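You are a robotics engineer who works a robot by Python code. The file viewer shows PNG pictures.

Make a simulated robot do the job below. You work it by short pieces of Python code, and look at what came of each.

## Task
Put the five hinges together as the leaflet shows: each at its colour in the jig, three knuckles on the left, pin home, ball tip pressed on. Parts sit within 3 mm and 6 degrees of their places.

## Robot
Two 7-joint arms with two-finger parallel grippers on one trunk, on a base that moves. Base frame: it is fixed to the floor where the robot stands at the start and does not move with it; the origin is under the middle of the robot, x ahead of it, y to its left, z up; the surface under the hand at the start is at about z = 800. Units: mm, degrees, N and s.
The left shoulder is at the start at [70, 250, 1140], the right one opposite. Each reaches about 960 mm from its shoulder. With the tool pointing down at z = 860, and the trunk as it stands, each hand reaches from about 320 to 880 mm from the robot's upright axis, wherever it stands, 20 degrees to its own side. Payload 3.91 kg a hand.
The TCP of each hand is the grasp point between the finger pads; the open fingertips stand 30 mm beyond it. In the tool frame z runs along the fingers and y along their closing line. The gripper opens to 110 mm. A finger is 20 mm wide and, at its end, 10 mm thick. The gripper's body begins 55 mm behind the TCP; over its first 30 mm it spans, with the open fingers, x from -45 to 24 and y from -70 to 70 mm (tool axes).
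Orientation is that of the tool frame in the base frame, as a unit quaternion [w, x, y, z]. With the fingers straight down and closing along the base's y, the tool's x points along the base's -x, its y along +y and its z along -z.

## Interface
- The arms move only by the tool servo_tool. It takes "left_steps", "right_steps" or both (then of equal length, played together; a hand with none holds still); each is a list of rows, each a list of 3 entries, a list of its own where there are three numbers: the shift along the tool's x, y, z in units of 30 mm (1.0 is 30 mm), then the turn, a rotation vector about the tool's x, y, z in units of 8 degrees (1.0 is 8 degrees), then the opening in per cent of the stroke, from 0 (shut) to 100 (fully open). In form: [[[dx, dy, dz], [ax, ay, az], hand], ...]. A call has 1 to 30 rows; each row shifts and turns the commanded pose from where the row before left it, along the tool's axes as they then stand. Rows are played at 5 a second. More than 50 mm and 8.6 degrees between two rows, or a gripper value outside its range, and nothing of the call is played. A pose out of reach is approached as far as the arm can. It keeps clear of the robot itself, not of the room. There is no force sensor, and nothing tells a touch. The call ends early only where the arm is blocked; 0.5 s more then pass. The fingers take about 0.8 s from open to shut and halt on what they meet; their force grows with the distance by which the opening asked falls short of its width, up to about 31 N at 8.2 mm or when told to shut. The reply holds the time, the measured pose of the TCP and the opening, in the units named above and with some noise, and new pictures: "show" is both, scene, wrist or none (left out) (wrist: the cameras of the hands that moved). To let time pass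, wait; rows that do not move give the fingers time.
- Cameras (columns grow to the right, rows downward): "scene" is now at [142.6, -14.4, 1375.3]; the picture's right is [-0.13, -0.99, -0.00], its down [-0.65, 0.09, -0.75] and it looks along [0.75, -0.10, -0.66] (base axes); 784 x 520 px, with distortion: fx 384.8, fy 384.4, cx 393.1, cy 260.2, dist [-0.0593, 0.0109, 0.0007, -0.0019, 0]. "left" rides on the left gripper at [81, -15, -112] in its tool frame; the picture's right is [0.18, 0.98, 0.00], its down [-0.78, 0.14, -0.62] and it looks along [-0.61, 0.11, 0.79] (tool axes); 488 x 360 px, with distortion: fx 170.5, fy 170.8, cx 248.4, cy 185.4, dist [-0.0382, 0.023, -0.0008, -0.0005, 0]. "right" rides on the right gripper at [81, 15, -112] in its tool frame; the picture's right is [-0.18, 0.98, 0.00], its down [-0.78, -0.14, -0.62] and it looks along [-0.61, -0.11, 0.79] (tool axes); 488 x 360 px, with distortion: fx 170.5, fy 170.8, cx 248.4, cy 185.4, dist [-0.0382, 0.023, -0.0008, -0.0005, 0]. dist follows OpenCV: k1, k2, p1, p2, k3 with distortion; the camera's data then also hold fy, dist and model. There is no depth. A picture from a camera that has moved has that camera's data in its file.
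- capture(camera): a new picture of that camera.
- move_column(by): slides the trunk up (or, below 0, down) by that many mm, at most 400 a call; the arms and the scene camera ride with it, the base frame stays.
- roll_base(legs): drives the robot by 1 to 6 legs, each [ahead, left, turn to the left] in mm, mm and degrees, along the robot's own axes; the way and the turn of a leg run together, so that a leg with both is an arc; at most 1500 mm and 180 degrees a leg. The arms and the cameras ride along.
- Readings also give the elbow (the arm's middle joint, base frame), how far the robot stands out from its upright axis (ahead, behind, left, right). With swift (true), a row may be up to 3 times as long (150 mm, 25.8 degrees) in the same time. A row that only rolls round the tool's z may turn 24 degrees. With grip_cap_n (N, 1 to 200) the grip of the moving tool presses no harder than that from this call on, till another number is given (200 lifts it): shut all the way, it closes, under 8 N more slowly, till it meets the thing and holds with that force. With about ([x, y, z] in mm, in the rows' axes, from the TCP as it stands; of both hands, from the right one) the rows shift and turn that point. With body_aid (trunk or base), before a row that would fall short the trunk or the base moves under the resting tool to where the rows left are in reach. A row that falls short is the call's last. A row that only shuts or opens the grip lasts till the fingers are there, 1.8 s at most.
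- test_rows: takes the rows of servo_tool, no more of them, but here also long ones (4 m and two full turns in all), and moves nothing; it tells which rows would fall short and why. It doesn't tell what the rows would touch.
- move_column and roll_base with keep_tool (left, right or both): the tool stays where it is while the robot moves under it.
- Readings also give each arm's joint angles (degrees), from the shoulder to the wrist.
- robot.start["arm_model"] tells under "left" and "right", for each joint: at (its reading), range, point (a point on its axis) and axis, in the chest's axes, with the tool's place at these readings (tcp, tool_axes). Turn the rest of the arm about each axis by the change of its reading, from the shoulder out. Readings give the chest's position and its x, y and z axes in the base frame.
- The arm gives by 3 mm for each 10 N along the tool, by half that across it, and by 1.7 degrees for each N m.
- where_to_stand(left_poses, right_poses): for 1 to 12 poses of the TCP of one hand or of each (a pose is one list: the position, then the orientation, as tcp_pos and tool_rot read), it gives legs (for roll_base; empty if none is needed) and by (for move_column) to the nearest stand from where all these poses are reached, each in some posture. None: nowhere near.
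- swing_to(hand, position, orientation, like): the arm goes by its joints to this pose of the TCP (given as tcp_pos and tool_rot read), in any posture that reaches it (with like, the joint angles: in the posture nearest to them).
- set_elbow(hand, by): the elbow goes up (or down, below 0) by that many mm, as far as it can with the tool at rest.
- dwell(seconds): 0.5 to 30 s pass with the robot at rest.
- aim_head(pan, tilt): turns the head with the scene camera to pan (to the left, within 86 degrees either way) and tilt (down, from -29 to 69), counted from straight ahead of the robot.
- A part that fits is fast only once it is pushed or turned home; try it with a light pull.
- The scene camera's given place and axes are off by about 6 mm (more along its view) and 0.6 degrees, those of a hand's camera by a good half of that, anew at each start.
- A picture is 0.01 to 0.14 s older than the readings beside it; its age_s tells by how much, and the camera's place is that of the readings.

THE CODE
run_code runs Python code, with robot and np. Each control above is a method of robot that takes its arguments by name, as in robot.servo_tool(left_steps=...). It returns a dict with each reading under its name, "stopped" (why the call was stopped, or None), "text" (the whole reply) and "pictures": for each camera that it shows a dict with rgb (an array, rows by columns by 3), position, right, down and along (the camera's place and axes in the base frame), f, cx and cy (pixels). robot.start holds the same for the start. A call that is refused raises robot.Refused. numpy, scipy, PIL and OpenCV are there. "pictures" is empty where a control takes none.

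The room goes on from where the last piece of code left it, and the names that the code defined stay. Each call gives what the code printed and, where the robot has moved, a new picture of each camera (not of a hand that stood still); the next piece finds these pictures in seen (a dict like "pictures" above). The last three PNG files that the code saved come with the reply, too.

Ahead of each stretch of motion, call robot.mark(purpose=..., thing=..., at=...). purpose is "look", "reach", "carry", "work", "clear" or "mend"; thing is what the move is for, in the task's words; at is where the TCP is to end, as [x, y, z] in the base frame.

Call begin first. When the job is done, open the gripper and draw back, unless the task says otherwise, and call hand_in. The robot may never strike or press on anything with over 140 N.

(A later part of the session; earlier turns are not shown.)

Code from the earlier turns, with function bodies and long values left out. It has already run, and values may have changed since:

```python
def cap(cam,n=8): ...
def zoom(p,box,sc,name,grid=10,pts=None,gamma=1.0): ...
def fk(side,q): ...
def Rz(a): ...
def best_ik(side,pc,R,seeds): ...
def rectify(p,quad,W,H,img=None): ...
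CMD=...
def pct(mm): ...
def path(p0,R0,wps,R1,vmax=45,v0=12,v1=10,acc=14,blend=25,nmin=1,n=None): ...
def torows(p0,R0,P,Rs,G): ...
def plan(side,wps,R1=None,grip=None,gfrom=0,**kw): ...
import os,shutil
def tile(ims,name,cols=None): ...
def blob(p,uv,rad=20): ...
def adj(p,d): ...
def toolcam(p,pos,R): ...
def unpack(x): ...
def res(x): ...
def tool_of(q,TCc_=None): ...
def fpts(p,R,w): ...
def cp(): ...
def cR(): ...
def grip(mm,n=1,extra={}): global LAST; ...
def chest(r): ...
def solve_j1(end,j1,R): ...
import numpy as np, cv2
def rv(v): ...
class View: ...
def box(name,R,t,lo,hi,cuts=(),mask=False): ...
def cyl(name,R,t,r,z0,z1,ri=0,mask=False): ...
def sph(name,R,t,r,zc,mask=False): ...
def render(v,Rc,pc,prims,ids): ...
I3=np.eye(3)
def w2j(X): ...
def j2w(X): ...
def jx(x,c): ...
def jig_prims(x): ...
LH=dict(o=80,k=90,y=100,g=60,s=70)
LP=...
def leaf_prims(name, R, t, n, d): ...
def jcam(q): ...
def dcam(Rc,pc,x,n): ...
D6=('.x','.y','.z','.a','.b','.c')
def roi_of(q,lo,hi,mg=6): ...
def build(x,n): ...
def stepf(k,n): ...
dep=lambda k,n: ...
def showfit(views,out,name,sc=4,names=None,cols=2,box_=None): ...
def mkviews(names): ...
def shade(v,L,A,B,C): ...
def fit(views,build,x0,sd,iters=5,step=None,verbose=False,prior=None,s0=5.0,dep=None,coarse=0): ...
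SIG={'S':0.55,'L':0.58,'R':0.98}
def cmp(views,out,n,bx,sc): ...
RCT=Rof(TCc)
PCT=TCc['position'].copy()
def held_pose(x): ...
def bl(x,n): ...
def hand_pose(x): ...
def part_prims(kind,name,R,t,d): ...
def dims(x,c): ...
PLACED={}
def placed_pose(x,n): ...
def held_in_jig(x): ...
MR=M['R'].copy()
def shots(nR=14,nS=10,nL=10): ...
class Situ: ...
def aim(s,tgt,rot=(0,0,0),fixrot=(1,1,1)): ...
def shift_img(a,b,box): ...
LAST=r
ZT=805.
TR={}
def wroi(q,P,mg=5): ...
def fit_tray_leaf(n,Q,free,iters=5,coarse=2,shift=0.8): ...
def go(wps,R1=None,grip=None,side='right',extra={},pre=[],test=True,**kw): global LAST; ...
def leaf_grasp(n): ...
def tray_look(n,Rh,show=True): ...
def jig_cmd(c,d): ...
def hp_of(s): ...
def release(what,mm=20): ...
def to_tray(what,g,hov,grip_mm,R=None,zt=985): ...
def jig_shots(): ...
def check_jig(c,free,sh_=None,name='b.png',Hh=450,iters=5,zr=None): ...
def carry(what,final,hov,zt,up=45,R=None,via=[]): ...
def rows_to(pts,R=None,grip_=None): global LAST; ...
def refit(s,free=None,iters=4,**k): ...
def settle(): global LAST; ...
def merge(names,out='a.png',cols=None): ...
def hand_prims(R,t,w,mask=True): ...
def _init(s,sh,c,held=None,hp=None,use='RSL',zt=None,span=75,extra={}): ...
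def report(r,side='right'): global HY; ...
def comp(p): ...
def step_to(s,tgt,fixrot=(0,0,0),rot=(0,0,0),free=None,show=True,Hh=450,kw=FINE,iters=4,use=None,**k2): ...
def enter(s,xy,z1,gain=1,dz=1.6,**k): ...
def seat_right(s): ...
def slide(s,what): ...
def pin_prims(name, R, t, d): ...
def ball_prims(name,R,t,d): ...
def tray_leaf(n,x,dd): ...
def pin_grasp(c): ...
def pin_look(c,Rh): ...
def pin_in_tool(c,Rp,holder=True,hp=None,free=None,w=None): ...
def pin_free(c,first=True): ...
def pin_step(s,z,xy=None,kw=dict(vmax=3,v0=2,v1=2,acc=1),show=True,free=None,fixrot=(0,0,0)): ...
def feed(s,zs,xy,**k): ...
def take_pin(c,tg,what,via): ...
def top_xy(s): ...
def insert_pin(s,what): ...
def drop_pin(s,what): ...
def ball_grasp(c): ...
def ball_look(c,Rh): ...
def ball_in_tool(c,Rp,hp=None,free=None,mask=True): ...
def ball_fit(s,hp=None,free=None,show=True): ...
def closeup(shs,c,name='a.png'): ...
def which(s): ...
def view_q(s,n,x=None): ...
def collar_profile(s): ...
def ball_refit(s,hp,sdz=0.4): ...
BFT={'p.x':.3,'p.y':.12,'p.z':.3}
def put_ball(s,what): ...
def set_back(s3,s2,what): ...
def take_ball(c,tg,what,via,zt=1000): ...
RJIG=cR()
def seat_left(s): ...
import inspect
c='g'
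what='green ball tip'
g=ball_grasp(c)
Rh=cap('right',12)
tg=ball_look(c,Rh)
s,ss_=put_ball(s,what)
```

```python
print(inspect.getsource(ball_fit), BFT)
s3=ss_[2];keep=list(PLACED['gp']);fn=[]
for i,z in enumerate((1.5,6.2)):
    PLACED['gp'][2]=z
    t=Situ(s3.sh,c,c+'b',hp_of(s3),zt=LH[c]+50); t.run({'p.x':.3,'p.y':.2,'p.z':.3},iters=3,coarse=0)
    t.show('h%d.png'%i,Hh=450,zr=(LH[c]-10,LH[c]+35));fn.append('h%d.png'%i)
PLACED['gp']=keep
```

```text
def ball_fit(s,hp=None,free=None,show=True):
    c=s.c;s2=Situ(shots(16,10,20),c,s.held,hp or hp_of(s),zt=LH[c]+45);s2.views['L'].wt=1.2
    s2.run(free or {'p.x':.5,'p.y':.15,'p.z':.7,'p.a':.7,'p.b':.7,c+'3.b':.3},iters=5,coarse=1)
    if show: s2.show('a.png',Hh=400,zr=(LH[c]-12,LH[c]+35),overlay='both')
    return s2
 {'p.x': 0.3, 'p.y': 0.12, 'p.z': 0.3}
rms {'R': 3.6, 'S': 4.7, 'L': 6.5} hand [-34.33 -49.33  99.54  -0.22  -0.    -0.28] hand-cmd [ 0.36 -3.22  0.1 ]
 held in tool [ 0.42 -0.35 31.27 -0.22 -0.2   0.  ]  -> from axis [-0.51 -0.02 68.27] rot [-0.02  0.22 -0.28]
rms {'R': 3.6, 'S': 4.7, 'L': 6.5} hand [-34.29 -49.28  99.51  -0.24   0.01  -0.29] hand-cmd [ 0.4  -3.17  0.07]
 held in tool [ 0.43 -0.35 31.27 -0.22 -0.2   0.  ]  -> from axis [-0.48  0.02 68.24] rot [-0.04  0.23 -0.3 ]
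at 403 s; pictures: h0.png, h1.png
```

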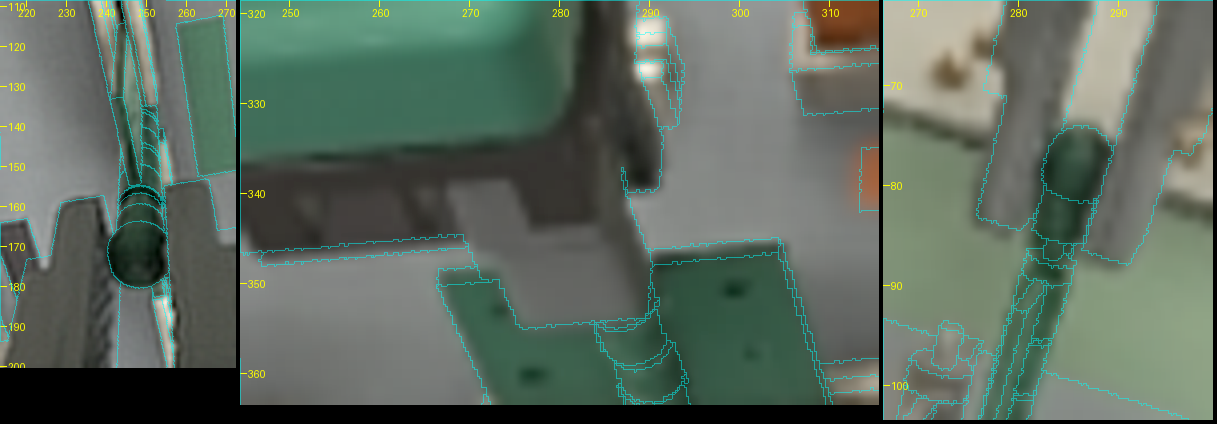

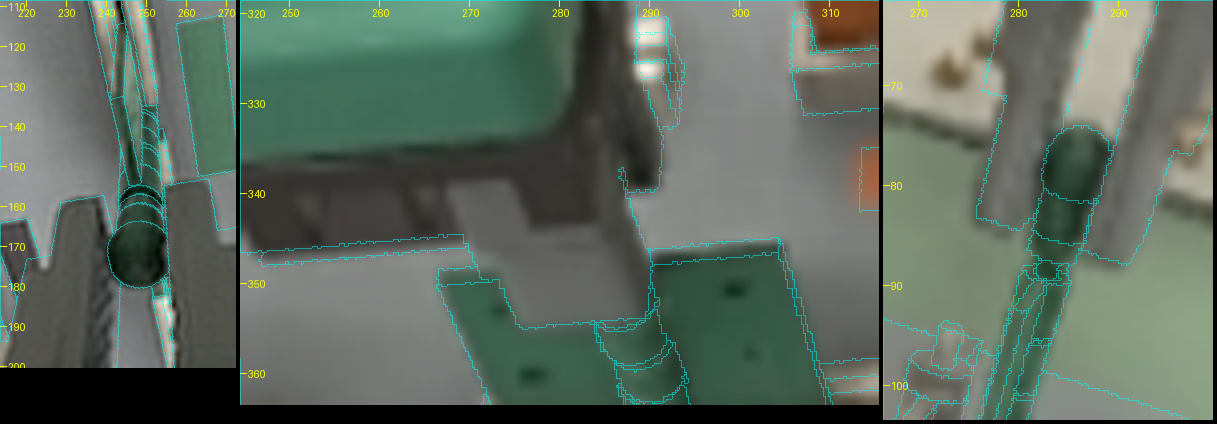

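```python
set_back(ss_[2],ss_[1],what)
c='s';what='silver ball tip'
g=ball_grasp(c); to_tray(what,g,g+[1,1.5,25],28,zt=975); settle(); Rh=cap('right',12); tg=ball_look(c,Rh)
PLACED['gb'][2]=64
s_=check_jig('g',{'g3.y':.4,'g3.b':.5,'gb.z':2,'gb.y':.5,'gb.x':.5,'g2.y':.5},zr=(0,LH['g']+30))
print(tg,g)
```

```text
t=404.3 right cmd [515.59 143.83 912.86] read-cmd [ 0.51 -2.33  1.34] rot [-0.13 -0.15 -0.45] w=13.8 elbow [604.7, -219.3, 1106.2] chest z 1139.1 q [84.8, 25.6, -89.5, 112.9, 84.8, -90.3, 18.7] stopped=None
t=404.8 right cmd [515.59 143.83 912.86] read-cmd [-0.19 -1.83 -0.36] rot [-0.21 -0.23 -0.45] w=23.4 elbow [606.8, -219.0, 1106.5] chest z 1139.0 q [84.8, 25.6, -89.6, 112.8, 84.7, -90.3, 18.7] stopped=None
t=409.6 right cmd [ 527.07 -453.2   865.  ] read-cmd [-3.47 -0.8   2.1 ] rot [-0.32  0.   -0.32] w=27.8 elbow [192.9, -603.5, 1150.4] chest z 1141.7 q [85.1, 115.0, -100.6, 121.5, 83.5, -76.1, -61.0] stopped=None
sb {'R': 9.3} {'t.x': 525.31, 't.y': -457.77, 't.z': 804.99}
hand-cmd [-4.35 -0.37  1.89] move [  2.6   -4.2  -26.91]
rms {'S': 5.0, 'L': 8.3} hand [ -16.75 -643.28   47.39   -0.21    0.13   -0.59] hand-cmd [-4.34 -0.45  1.89]
 placed g3 [-0.36 -0.99  0.    0.   -0.26  0.  ] sd [0.   0.19 0.   0.   0.25 0.  ]
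 placed g2 [-0.39 -0.3   0.    0.    0.    0.  ] sd [0.   0.26 0.   0.   0.   0.  ]
 placed gb [-0.62 -0.4  63.95  0.    0.    0.  ] sd [0.21 0.24 0.39 0.   0.   0.  ]
[ 529.36 -457.39  838.09] [ 526.07 -454.7   840.  ]
at 410 s; pictures: scene, right, t.png, b.png
```

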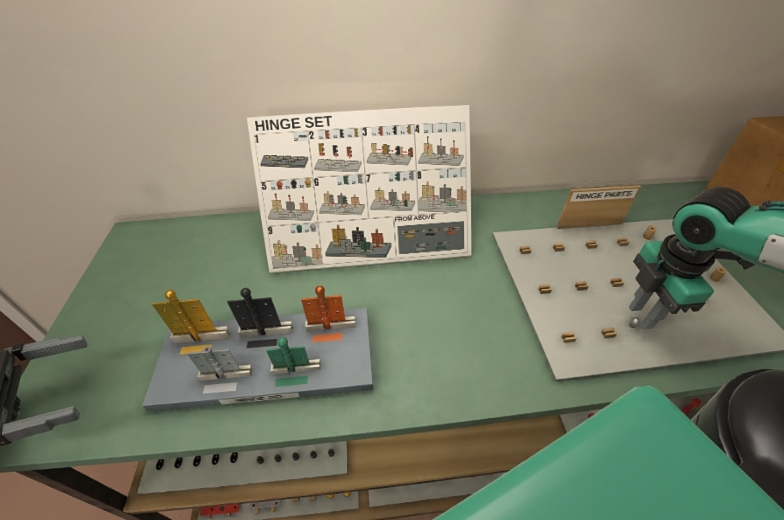

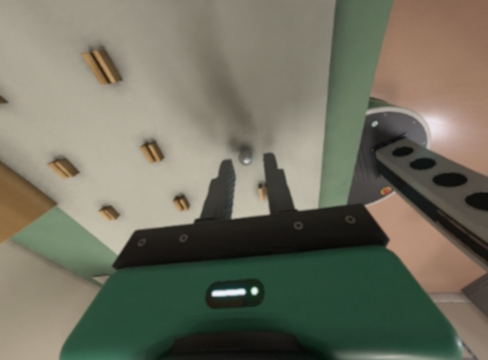

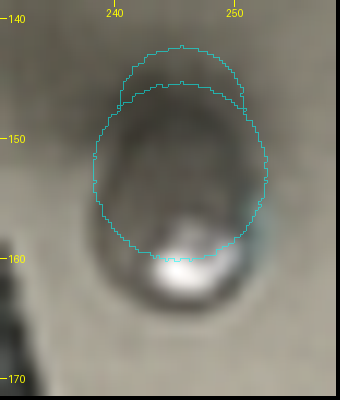

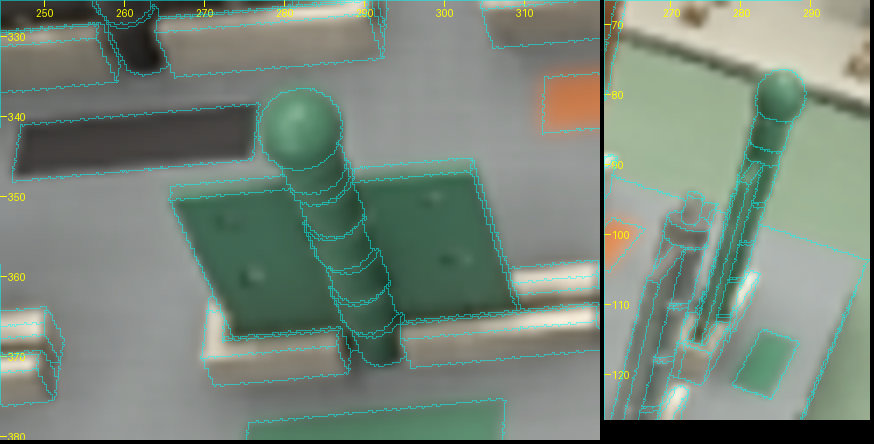

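```python
PLACED['gb']=[-0.6,-0.4,64,0,0,0]
TR['sb'].update(x=525.3,y=-453.2)
q=adj(Rh,MR);x_,v_,o_=fit_tray_leaf('sb',{'R':q},{'t.x':1.5,'t.y':0.7,'t.z':.3},iters=4,coarse=0,shift=0)
p,R=tool_of(q);gp=np.array([x_['t.x'],x_['t.y'],x_['t.z']+35]);showfit(v_,o_,'t.png',sc=12)
print(gp-p, LP['s']['rB'],LP['g']['rB'],LP['o']['rB'],LP['y']['rB'])
```

```text
sb {'R': 8.0} {'t.x': 526.56, 't.y': -452.22, 't.z': 805.12}
[  3.85   1.35 -26.77] 7.28 7.28 7.28 7.35
(p, box, sc, name, grid=10, pts=None, gamma=1.0)
at 410 s; pictures: t.png
```

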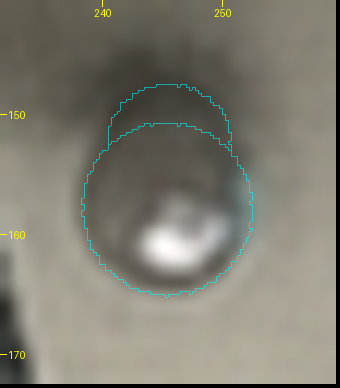

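```python
tg=cp()+np.array([2.6,0.6,-26.8+1.0])
go([tg],grip=23,vmax=9,v0=6,v1=3,acc=3)
pz=0.5*(LAST['right_tcp_pos'][2]+cp()[2])-ZT-3.0
Rp=cap('right',14)
def ball_in_tool0(c,Rp,hp,free,coarse=0):
    d=dict(LP[c]);x=dict(d);x.update({'p'+k:float(v) for k,v in zip(D6,hp)})
    def b(x,n):
        R,t=held_pose(x);return RCT,PCT,ball_prims('p',R,t,x)+hand_prims(I3,np.zeros(3),LAST['right_gripper_width'],mask=True)[2:]
    vv={'R':View(Rp,(230,148,268,188),SIG['R'],ss=6)}
    x,o,sg=fit(vv,b,x,free,iters=5,coarse=coarse,step=lambda k,n:0.25)
    hp=[x['p'+k] for k in D6];print('ball',np.array(hp),'rms',round(o['R'][3],1));showfit(vv,o,'t.png',sc=11);return hp
hp=ball_in_tool0(c,Rp,[0,-0.35,pz,0,0,0],{'p.x':1,'p.y':1.5,'p.z':.3})
zoom(Rp,(225,145,272,190),11,'z.png',grid=5); merge(['t.png','z.png'])
```

```text
t=411.6 right cmd [ 529.67 -452.6   839.2 ] read-cmd [-1.77 -2.2   1.7 ] rot [-0.24 -0.08 -0.32] w=22.3 elbow [204.2, -599.5, 1149.2] chest z 1141.7 q [83.6, 113.1, -103.8, 119.8, 81.9, -71.7, -60.4] stopped=None
ball [ 0.47  0.43 32.1   0.    0.    0.  ] rms 6.2
at 412 s; pictures: scene, right, a.png
```

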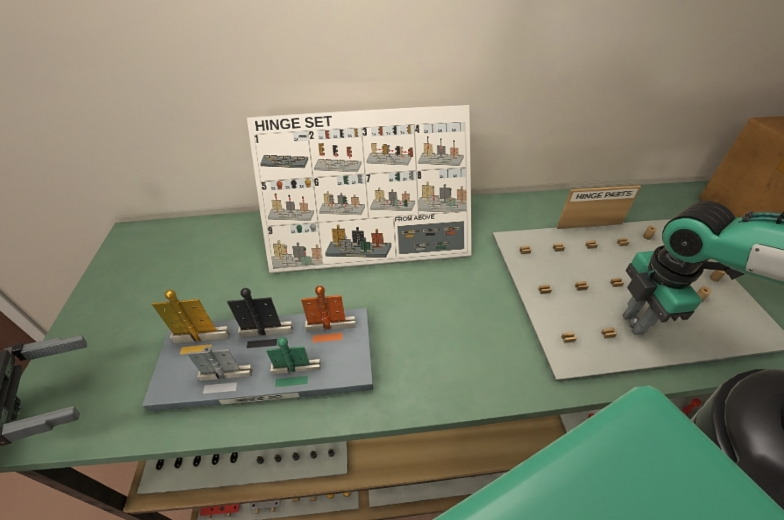

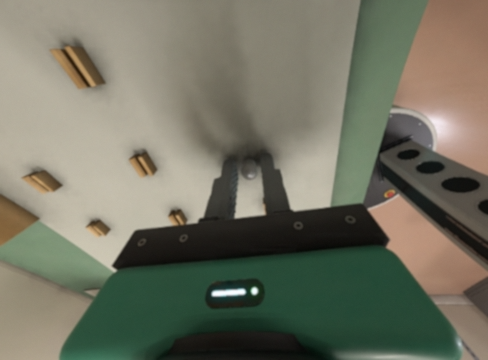

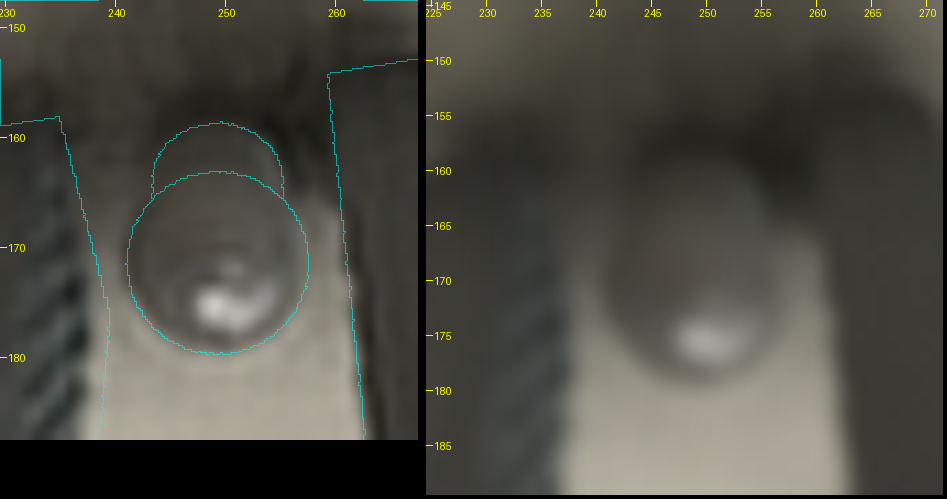

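```python
rows_to([comp(cp()+cR()@[0,hp[1]+0.4,0])])
hp=ball_in_tool0(c,cap('right',14),[hp[0],-0.2,hp[2],0,0,0],{'p.x':1,'p.y':1.0,'p.z':.3})
assert abs(hp[1]+0.4)<0.75
os.rename('t.png','z.png')
grip(0)
assert 12<LAST['right_gripper_width']<15.5
hp[1]=-0.4;H=LH[c];P=PLACED[c+'p'];zt=975;via=[[515,-120]]
robot.mark(purpose='carry',thing=what,at=jig_cmd(c,[0,0,H+4+hp[2]]).round(1).tolist())
a=cp();hov=jig_cmd(c,[P[0]-0.4,P[1]+hp[0],H+10+hp[2]+12]);zt=max(zt,hov[2]+35)
w=[np.r_[a[:2],max(960,zt-50)]]+[np.r_[v,zt] for v in via]+[np.r_[hov[:2],zt],hov];kw=dict(blend=[45]+[60]*len(via)+[22],vmax=49,v1=5,acc=13)
if len(plan('right',w,RJIG,v0=7,**kw)[0])>30: go([a+[0,0,45]],vmax=25,v0=7,v1=25,acc=9);go(w,RJIG,v0=25,**kw)
else: go(w,RJIG,v0=7,**kw)
settle()
sh=shots(20,12,24)
s=Situ(sh,c,c+'b',hp,zt=H+50)
s.run({'p.x':1.0,'p.y':.25,'p.z':.7,'p.a':1.,'p.b':1.,c+'p.x':.6,c+'p.y':.6,c+'3.b':.4,c+'3.y':.3},iters=6,coarse=1)
collar_profile(s)
s.show('y.png',Hh=450,overlay='both',zr=(H-10,H+50));merge(['y.png','z.png'])
```

```text
t=411.9 right cmd [ 529.25 -452.59  839.2 ] read-cmd [-1.45 -2.11  1.7 ] rot [-0.24 -0.08 -0.32] w=22.3 elbow [204.2, -599.5, 1149.2] chest z 1141.7 q [83.6, 113.1, -103.8, 119.9, 81.9, -71.7, -60.3] stopped=None
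ball [ 0.6   0.34 32.13  0.    0.    0.  ] rms 5.8
t=412.5 right cmd [ 529.25 -452.59  839.2 ] read-cmd [-1.45 -2.11  1.7 ] rot [-0.24  0.08 -0.32] w=13.5 elbow [204.2, -599.5, 1149.2] chest z 1141.6 q [83.6, 113.1, -103.8, 119.8, 81.9, -71.8, -60.3] stopped=None
t=417.8 right cmd [517.66 252.   943.03] read-cmd [ 1.14 -3.9   0.47] rot [-0.21  0.1  -0.45] w=13.5 elbow [597.3, -117.6, 1128.3] chest z 1141.4 q [87.8, 10.7, -88.4, 96.3, 87.9, -91.4, 17.0] stopped=None
rms {'R': 3.7, 'S': 5.1, 'L': 7.7} hand [-33.02  57.86 122.81  -0.14   0.26  -0.02] hand-cmd [ 1.56 -4.21 -0.72]
 held in tool [ 0.08 -0.37 32.58 -0.08 -0.04  0.  ]  -> from axis [ 0.71 -2.25 90.23] rot [-0.09  0.34 -0.02]
 placed s3 [-0.4  -1.24 -0.7   0.   -0.26  0.  ] sd [0.   0.18 0.   0.   0.2  0.  ]
 placed sp [-0.75 -1.36  1.5   0.    0.    0.  ] sd [0.36 0.37 0.   0.   0.   0.  ]
edge strength by tool z: 26.0:14 26.5:12 27.5:8 28.0:15 28.5:12 29.0:5 33.0:8 33.5:14 34.0:17 34.5:14 35.0:8
at 418 s; pictures: scene, right, a.png
```

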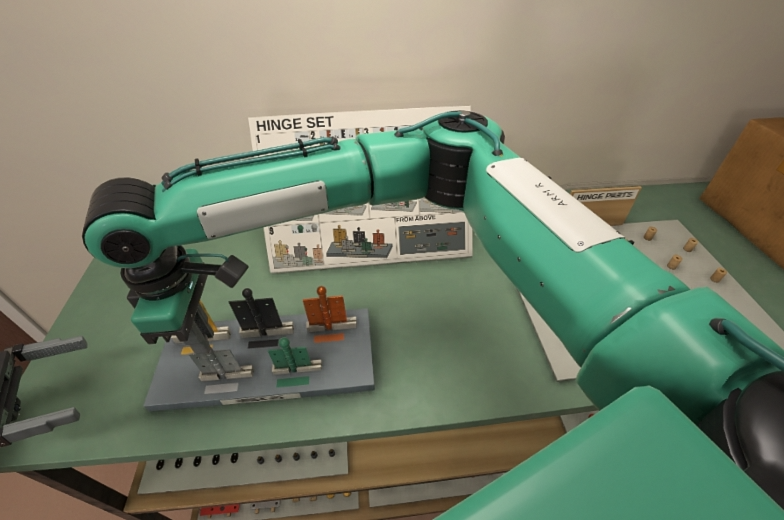

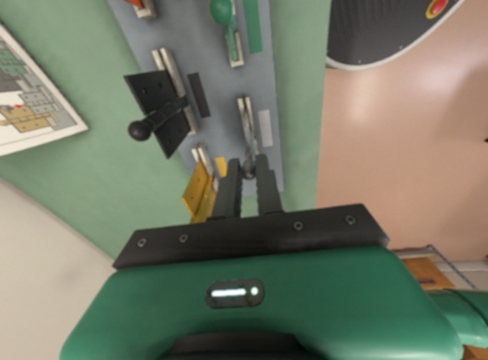

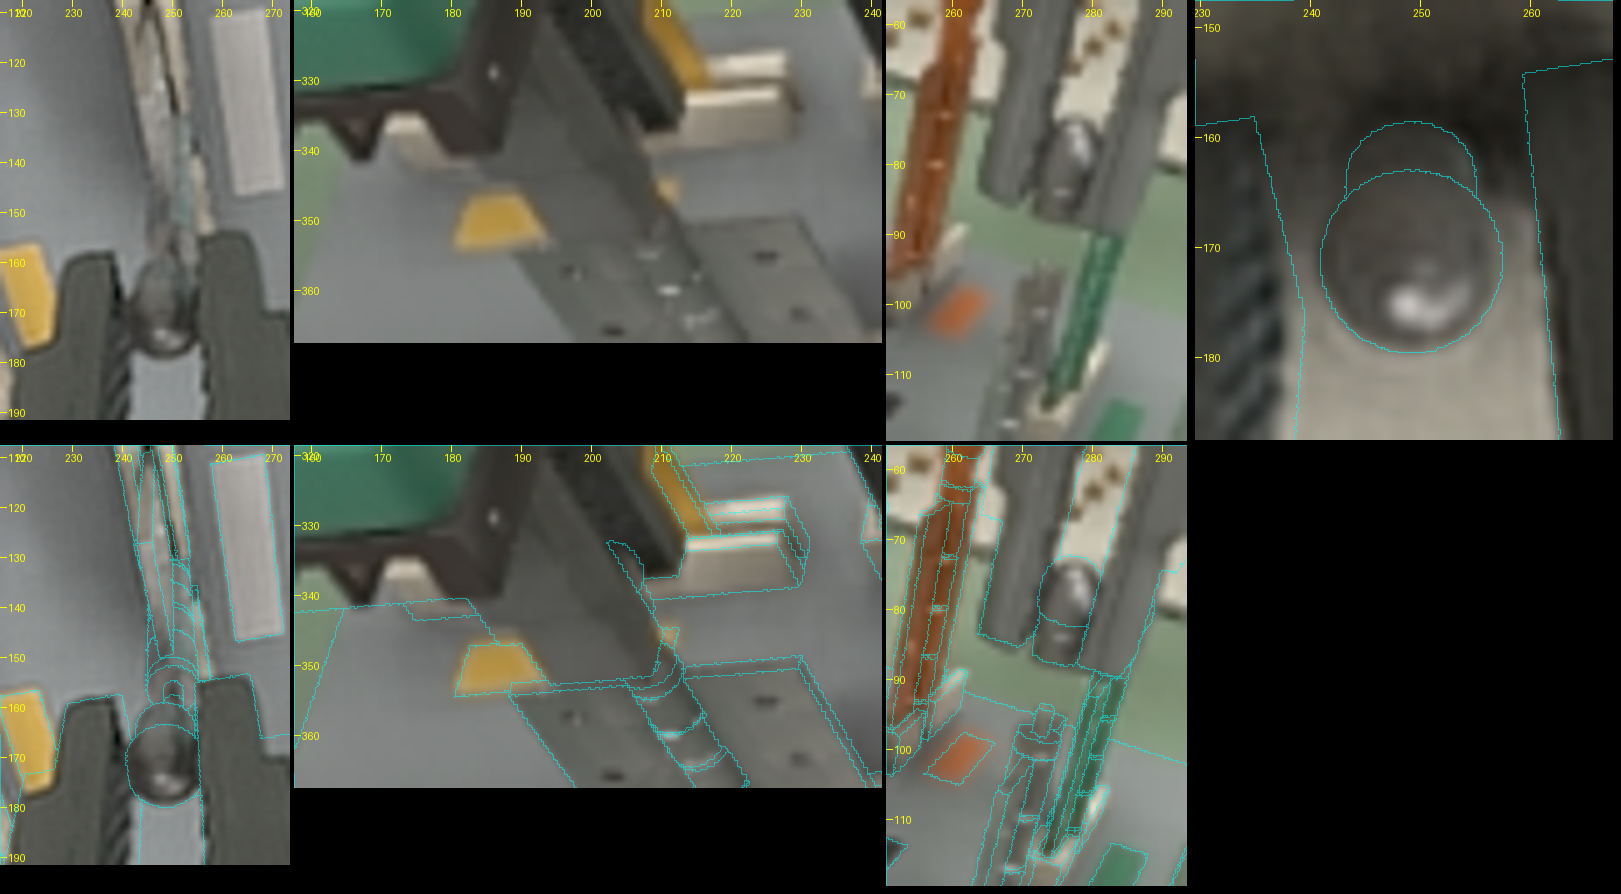

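```python
s0=s
res=[]
for i,(px,pz) in enumerate(((0.1,32.4),(-0.6,33.8))):
    t=Situ(s0.sh,c,c+'b',[px,-0.4,pz,0,0,0],zt=H+50)
    t.run({'p.x':1.5,'p.y':.25,'p.z':.05,c+'p.x':.6,c+'p.y':.6,c+'3.b':.4,c+'3.y':.3},iters=5,coarse=0);res.append(t)
    t.show('h%d.png'%i,Hh=600,zr=(H+5,H+45))
```

```text
rms {'R': 3.7, 'S': 5.1, 'L': 7.7} hand [-33.    57.89 122.84  -0.15   0.26  -0.02] hand-cmd [ 1.57 -4.19 -0.69]
 held in tool [ 0.13 -0.37 32.4   0.    0.    0.  ]  -> from axis [ 0.74 -2.3  90.43] rot [-0.15  0.26 -0.02]
 placed s3 [-0.4  -1.25 -0.7   0.   -0.37  0.  ] sd [0.   0.19 0.   0.   0.22 0.  ]
 placed sp [-0.73 -1.35  1.5   0.    0.    0.  ] sd [0.36 0.46 0.   0.   0.   0.  ]
rms {'R': 3.7, 'S': 5.1, 'L': 7.7} hand [-33.03  57.83 122.88  -0.13   0.26  -0.02] hand-cmd [ 1.55 -4.24 -0.64]
 held in tool [-0.76 -0.41 33.8   0.    0.    0.  ]  -> from axis [ 0.75 -1.46 89.08] rot [-0.13  0.26 -0.02]
 placed s3 [-0.4  -1.24 -0.7   0.   -0.3   0.  ] sd [0.   0.18 0.   0.   0.19 0.  ]
 placed sp [-0.81 -1.25  1.5   0.    0.    0.  ] sd [0.34 0.43 0.   0.   0.   0.  ]
at 418 s; pictures: h0.png, h1.png
```

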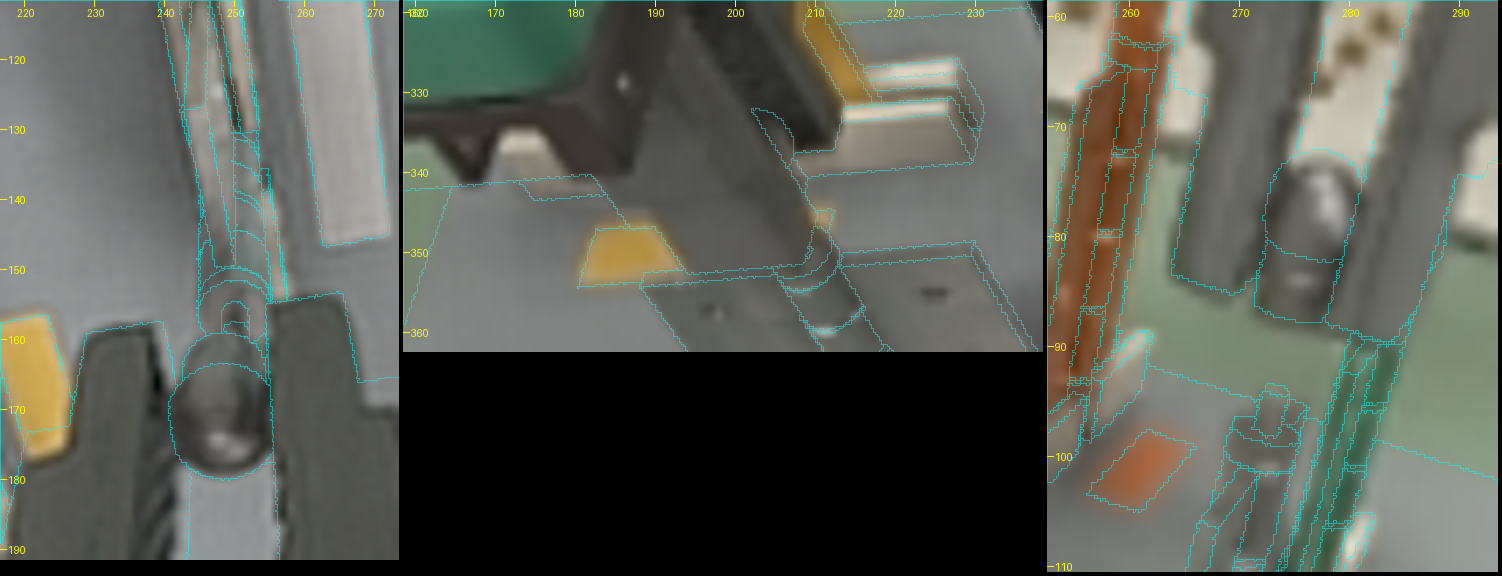

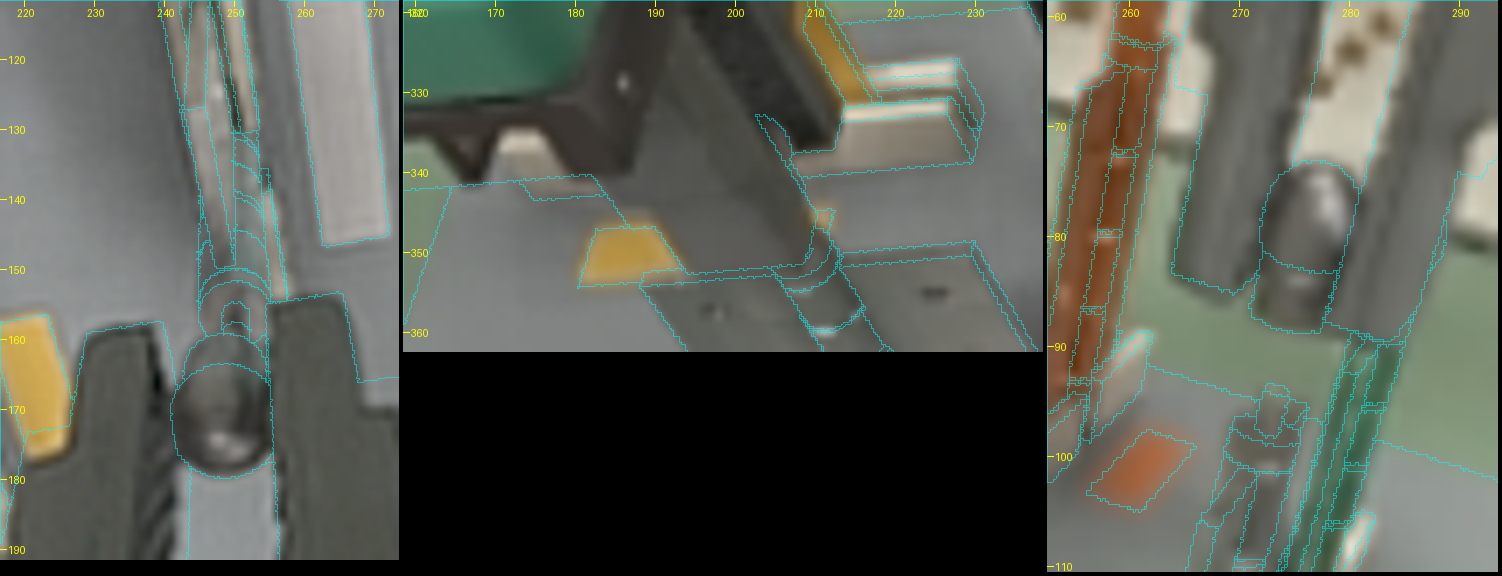

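```python
s=Situ(s0.sh,c,c+'b',[-0.45,-0.4,33.3,0,0,0],zt=H+50)
s.run({'p.x':.5,'p.y':.25,'p.z':.1,c+'p.x':.6,c+'p.y':.6,c+'3.b':.4,c+'3.y':.3},iters=5,coarse=0)
os.remove('h0.png');os.remove('h1.png')
s,ss_=put_ball(s,what)
```

```text
rms {'R': 3.7, 'S': 5.1, 'L': 7.7} hand [-32.95  57.89 122.84  -0.15   0.29  -0.01] hand-cmd [ 1.63 -4.19 -0.69]
 held in tool [-0.45 -0.39 33.31  0.    0.    0.  ]  -> from axis [ 0.8  -1.73 89.53] rot [-0.15  0.29 -0.01]
 placed s3 [-0.4  -1.23 -0.7   0.   -0.32  0.  ] sd [0.   0.18 0.   0.   0.19 0.  ]
 placed sp [-0.81 -1.26  1.5   0.    0.    0.  ] sd [0.34 0.44 0.   0.   0.   0.  ]
t=419.1 right cmd [516.16 252.52 935.5 ] read-cmd [ 2.64 -2.72  0.2 ] rot [-0.21  0.1  -0.45] w=13.5 elbow [596.8, -113.8, 1124.9] chest z 1141.4 q [87.2, 10.6, -88.9, 96.5, 87.2, -90.9, 17.2] stopped=None
rms {'R': 3.6, 'S': 5.1, 'L': 7.2} hand [-34.99  58.37 115.22  -0.18   0.17  -0.05] hand-cmd [ 1.09 -4.21 -0.77]
 held in tool [-0.43 -0.39 33.35  0.    0.    0.  ]  -> from axis [-1.17 -1.28 81.87] rot [-0.18  0.17 -0.05]
t=420.6 right cmd [516.42 252.54 929.13] read-cmd [ 0.38 -2.04 -0.03] rot [-0.21  0.1  -0.45] w=13.5 elbow [596.4, -112.6, 1120.4] chest z 1141.4 q [86.7, 10.5, -89.2, 96.1, 86.7, -90.6, 17.0] stopped=None
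rms {'R': 3.6, 'S': 5.0, 'L': 7.1} hand [-34.06  59.07 109.19  -0.14   0.22  -0.03] hand-cmd [ 1.77 -3.53 -0.44]
 held in tool [-0.47 -0.39 33.33  0.    0.    0.  ]  -> from axis [-0.27 -0.51 75.86] rot [-0.14  0.22 -0.03]
t=422.1 right cmd [516.42 252.54 921.07] read-cmd [ 1.48 -1.94  8.03] rot [ 0.03 -0.15 -0.37] w=13.5 elbow [595.4, -113.5, 1116.3] chest z 1141.1 q [86.5, 10.6, -89.2, 96.1, 86.4, -90.3, 16.9] stopped=None
rms {'R': 3.6, 'S': 5.2, 'L': 7.0} hand [-34.22  58.45 107.86   0.14   0.22  -0.04] hand-cmd [ 1.61 -4.15  6.29]
 held in tool [-0.46 -0.39 33.29  0.    0.    0.  ]  -> from axis [-0.43 -0.98 74.57] rot [ 0.14  0.22 -0.04]
t=423.4 right cmd [516.42 252.54 933.07] read-cmd [ 1.28 -2.44  0.53] rot [-0.13  0.02 -0.29] w=13.5 elbow [599.1, -112.2, 1120.3] chest z 1140.6 q [86.9, 10.5, -88.8, 96.3, 86.9, -91.0, 17.1] stopped=None
rms {'R': 3.6, 'S': 5.1, 'L': 7.2} hand [-34.67  58.56 112.94  -0.18   0.3   -0.08] hand-cmd [ 1.16 -4.03 -0.63]
 held in tool [-0.48 -0.39 33.33  0.    0.    0.  ]  -> from axis [-0.93 -1.04 79.61] rot [-0.18  0.3  -0.08]
at 423 s; pictures: scene, right, a.png
```

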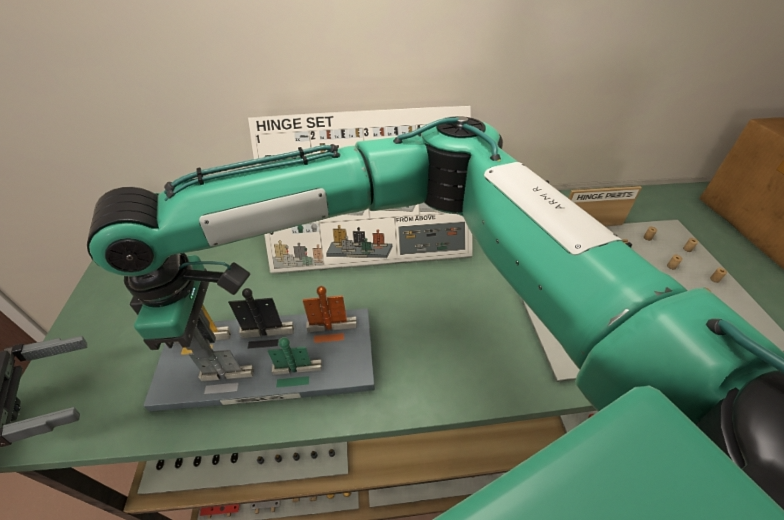

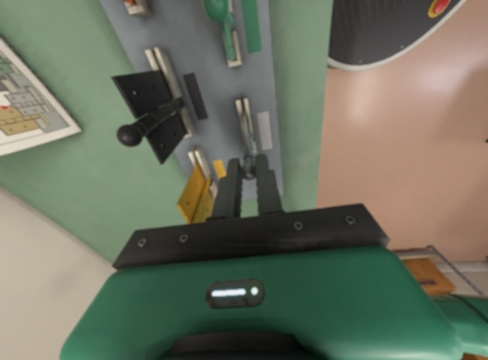

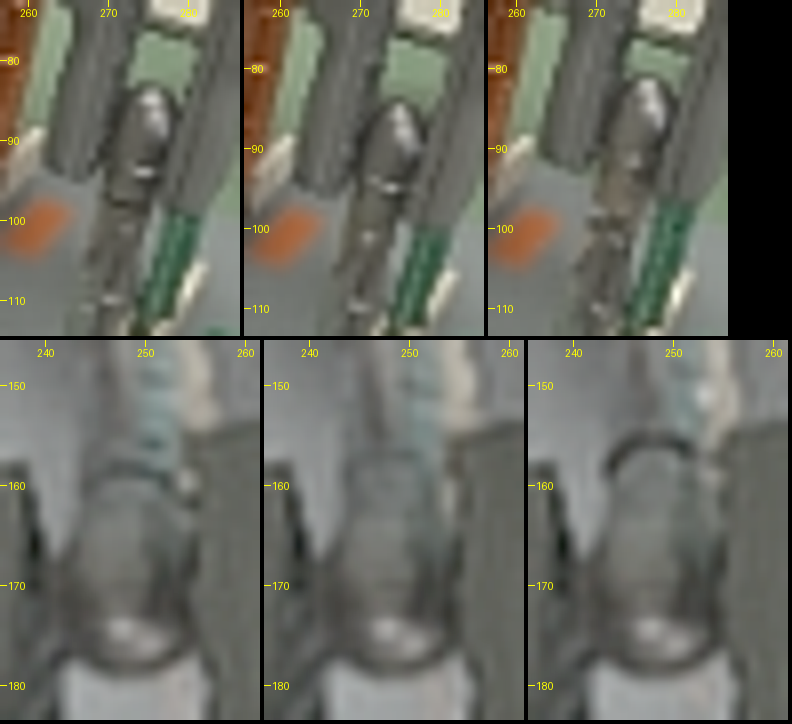

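```python
set_back(ss_[2],ss_[1],what)
a=cp();end=np.array([500,-60,1020.])
robot.mark(purpose='clear',thing=what,at=end.tolist())
go([np.r_[a[:2],1020],end],RJIG,grip=60,gfrom=5,blend=[35],vmax=45,v0=10,v1=8,acc=13)
settle(); Rh=cap('right',12)
JS=jig_shots()
for i,c_ in enumerate('ykogs'):
    fr={c_+k:v for k,v in {'3.x':.7,'3.y':1,'3.z':1,'3.b':.7,'3.a':.5,'2.x':.7,'2.y':1,'2.z':1,'2.b':.7,'2.a':.5,'b.x':1,'b.y':1,'b.z':1.5}.items()}
    print(c_,LH[c_]); t=check_jig(c_,fr,sh_=JS,name='f%d.png'%i,Hh=330,zr=(0,LH[c_]+30))
merge(['f0.png','f1.png','f2.png']);os.rename('a.png','A.png');merge(['f3.png','f4.png'])
```

```text
t=424.2 right cmd [516.42 252.54 926.74] read-cmd [ 1.98 -2.84  0.86] rot [-0.29  0.02 -0.29] w=13.5 elbow [596.3, -113.6, 1116.6] chest z 1140.7 q [86.4, 10.6, -89.1, 96.2, 86.4, -90.7, 17.0] stopped=None
t=424.8 right cmd [516.42 252.54 926.74] read-cmd [ 1.58 -2.14 -0.04] rot [-0.37 -0.06 -0.37] w=23.7 elbow [596.3, -113.6, 1116.6] chest z 1140.6 q [86.4, 10.5, -89.2, 96.0, 86.4, -90.7, 16.9] stopped=None
t=428.4 right cmd [ 500.  -60. 1020.] read-cmd [-1.5 -1.1 -0.3] rot [-0.29 -0.14 -0.37] w=59.5 elbow [533.0, -424.4, 1148.4] chest z 1134.0 q [93.1, 57.2, -78.2, 135.6, 101.4, -98.9, 10.9] stopped=None
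y 100
rms {'S': 6.2, 'L': 10.0} hand [ -47.64 -251.96  200.     -0.07    0.11   -0.13] hand-cmd [-1.05 -1.78 -0.5 ]
 placed y3 [-0.27 -0.31 -0.78  0.14 -0.09 -0.75] sd [0.25 0.28 0.23 0.22 0.21 0.  ]
 placed y2 [-0.11 -0.39 -0.58  0.03 -0.09  0.  ] sd [0.27 0.34 0.31 0.28 0.24 0.  ]
 placed yb [ -2.03  -0.82 105.63   0.     0.     0.  ] sd [0.21 0.22 0.28 0.   0.   0.  ]
k 90
rms {'S': 4.8, 'L': 10.0} hand [ -47.64 -251.96  200.     -0.07    0.11   -0.13] hand-cmd [-1.05 -1.78 -0.5 ]
 placed k3 [-0.34  0.06 -0.36 -0.03  0.29 -1.  ] sd [0.26 0.25 0.34 0.21 0.25 0.  ]
 placed k2 [-0.01  0.33  0.54  0.15  0.11  0.  ] sd [0.33 0.33 0.41 0.28 0.3  0.  ]
 placed kb [-1.42  0.34 94.57  0.    0.    0.  ] sd [0.17 0.17 0.24 0.   0.   0.  ]
o 80
rms {'S': 5.7, 'L': 10.4} hand [ -47.64 -251.96  200.     -0.07    0.11   -0.13] hand-cmd [-1.05 -1.78 -0.5 ]
 placed o3 [ 0.21 -0.4  -0.69  0.01  0.28  0.2 ] sd [0.34 0.28 0.44 0.27 0.35 0.  ]
 placed o2 [ 0.19 -0.1  -0.5   0.34 -0.26  0.  ] sd [0.43 0.29 0.45 0.27 0.38 0.  ]
 placed ob [-1.01 -0.69 84.95  0.    0.    0.  ] sd [0.25 0.19 0.34 0.   0.   0.  ]
g 60
rms {'S': 4.8, 'L': 9.1} hand [ -47.64 -251.96  200.     -0.07    0.11   -0.13] hand-cmd [-1.05 -1.78 -0.5 ]
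 placed g3 [-0.39 -1.24 -0.32  0.06 -0.38  0.  ] sd [0.35 0.34 0.57 0.37 0.41 0.  ]
 placed g2 [-0.56 -0.44 -0.36  0.23  0.12  0.  ] sd [0.4  0.32 0.59 0.36 0.44 0.  ]
 placed gb [-0.78 -0.63 64.26  0.    0.    0.  ] sd [0.25 0.29 0.45 0.   0.   0.  ]
s 70
rms {'S': 6.5, 'L': 7.2} hand [ -47.64 -251.96  200.     -0.07    0.11   -0.13] hand-cmd [-1.05 -1.78 -0.5 ]
 placed s3 [-0.47 -1.18 -0.67  0.09 -0.5   0.  ] sd [0.32 0.36 0.38 0.35 0.32 0.  ]
 placed s2 [-0.36 -0.83 -0.78  0.01 -0.18  0.  ] sd [0.37 0.37 0.47 0.33 0.38 0.  ]
 placed sb [-0.95 -0.71 74.99  0.    0.    0.  ] sd [0.21 0.27 0.35 0.   0.   0.  ]
at 429 s; pictures: scene, right, A.png, a.png
```

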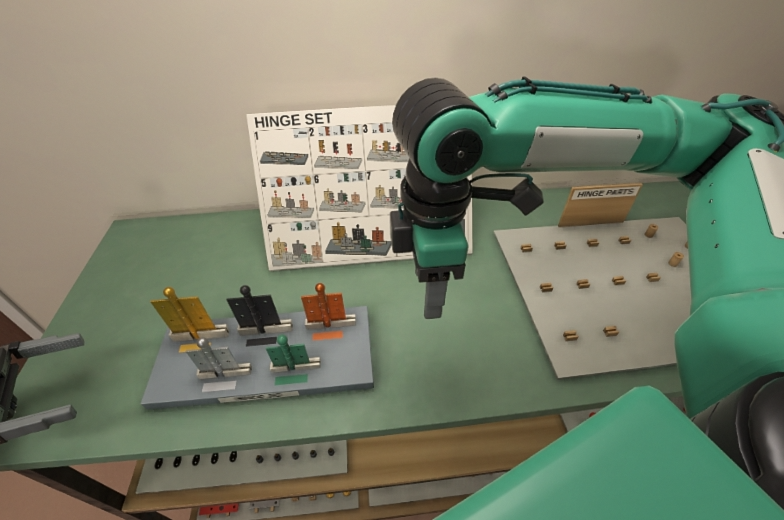

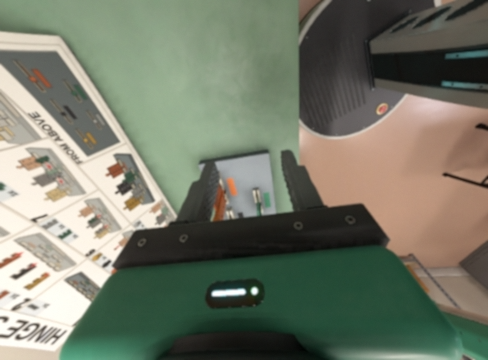

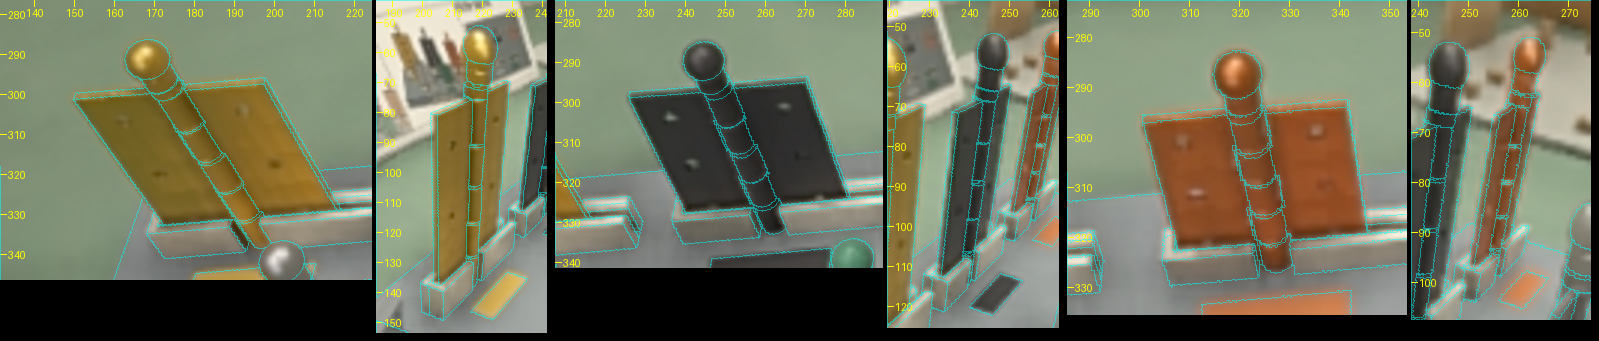

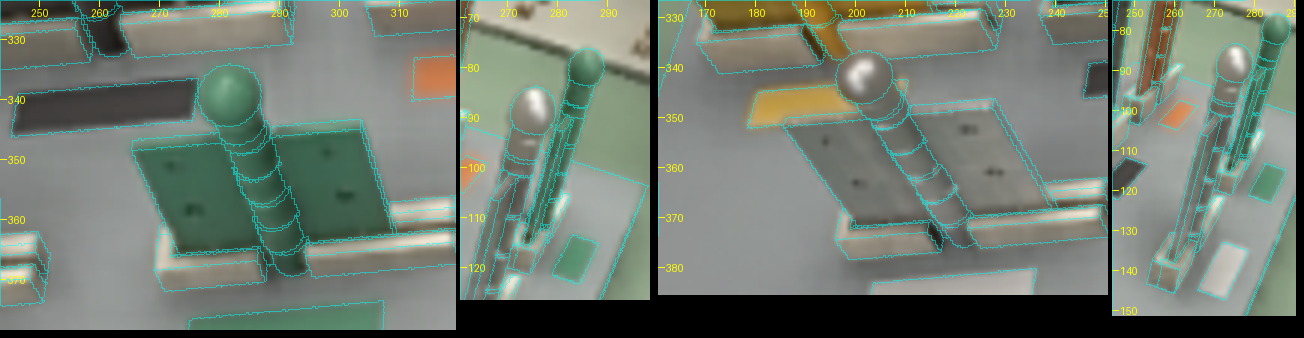

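```python
for f in ['A.png','f0.png','f1.png','f2.png','f3.png','f4.png']:
    if os.path.exists(f): os.remove(f)
S_=cap('scene',12);L_=cap('left',12)
zoom(S_,(135,275,385,415),5,'fin1.png',grid=50); zoom(S_,(255,205,480,275),6,'fin2.png',grid=50); zoom(L_,(170,20,330,180),5,'fin3.png',grid=50)
print(CMD['left'][0])
```

```text
[490. 450. 900.]
at 429 s; pictures: fin1.png, fin2.png, fin3.png
```

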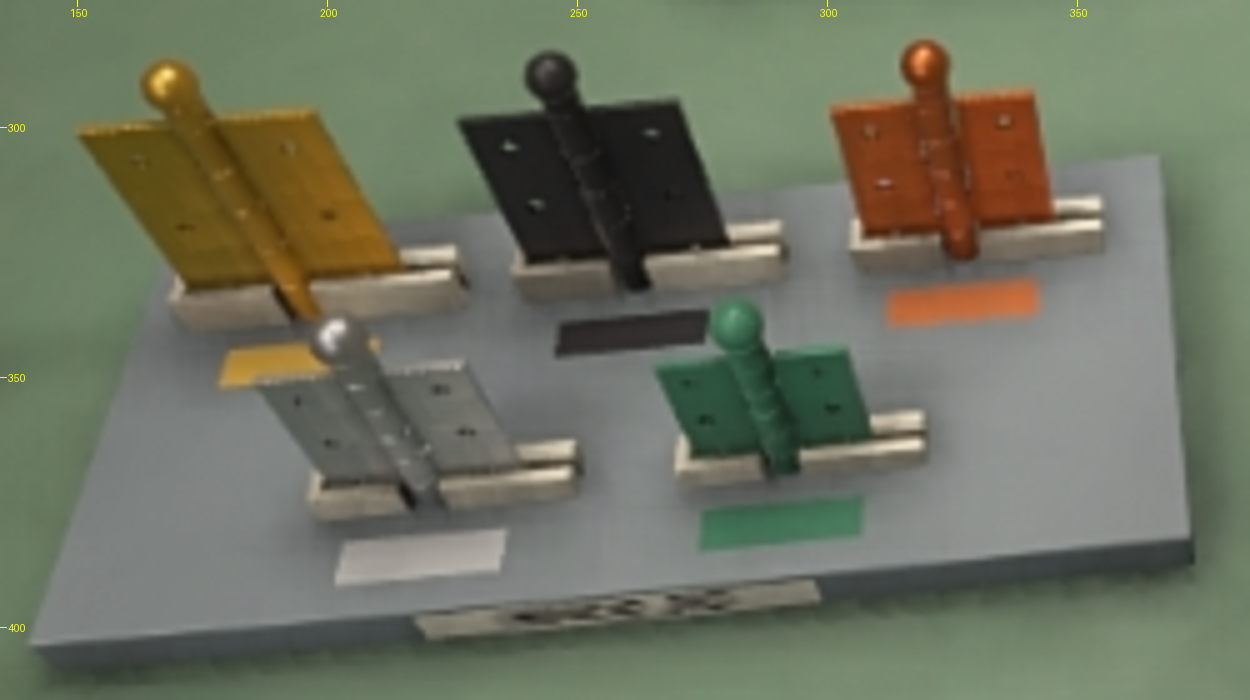

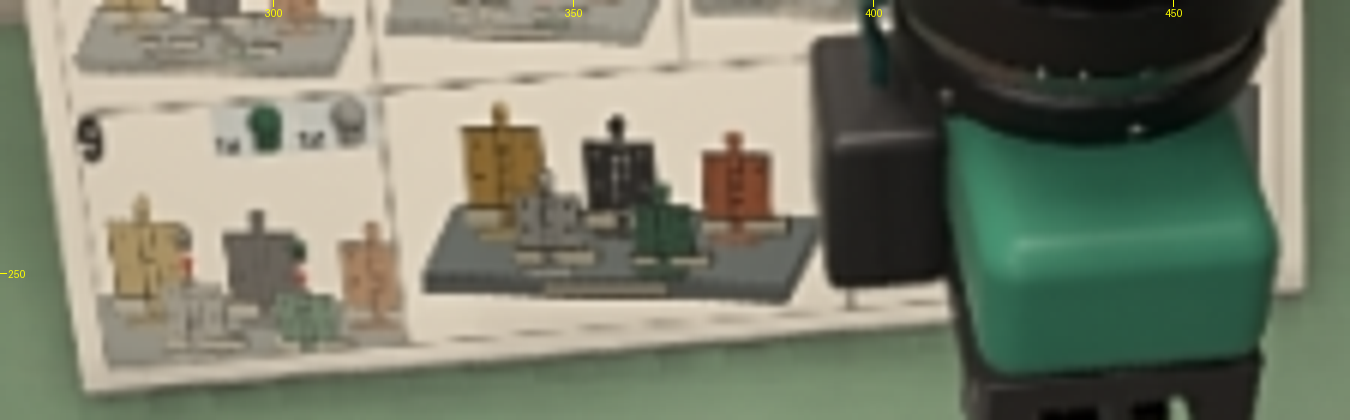

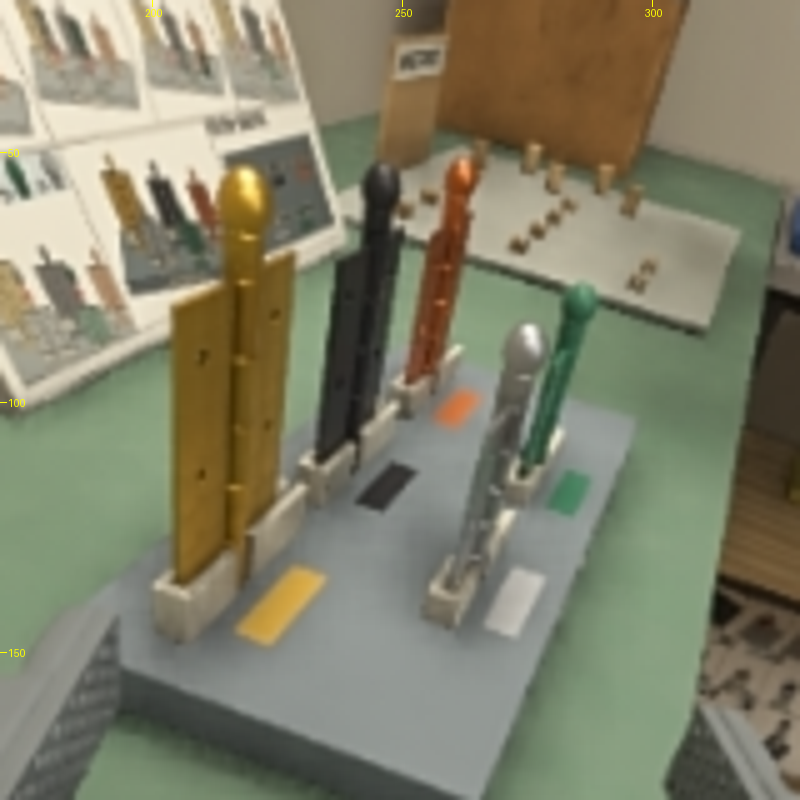

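Request:
hand_in()

```text
Handed in.
```

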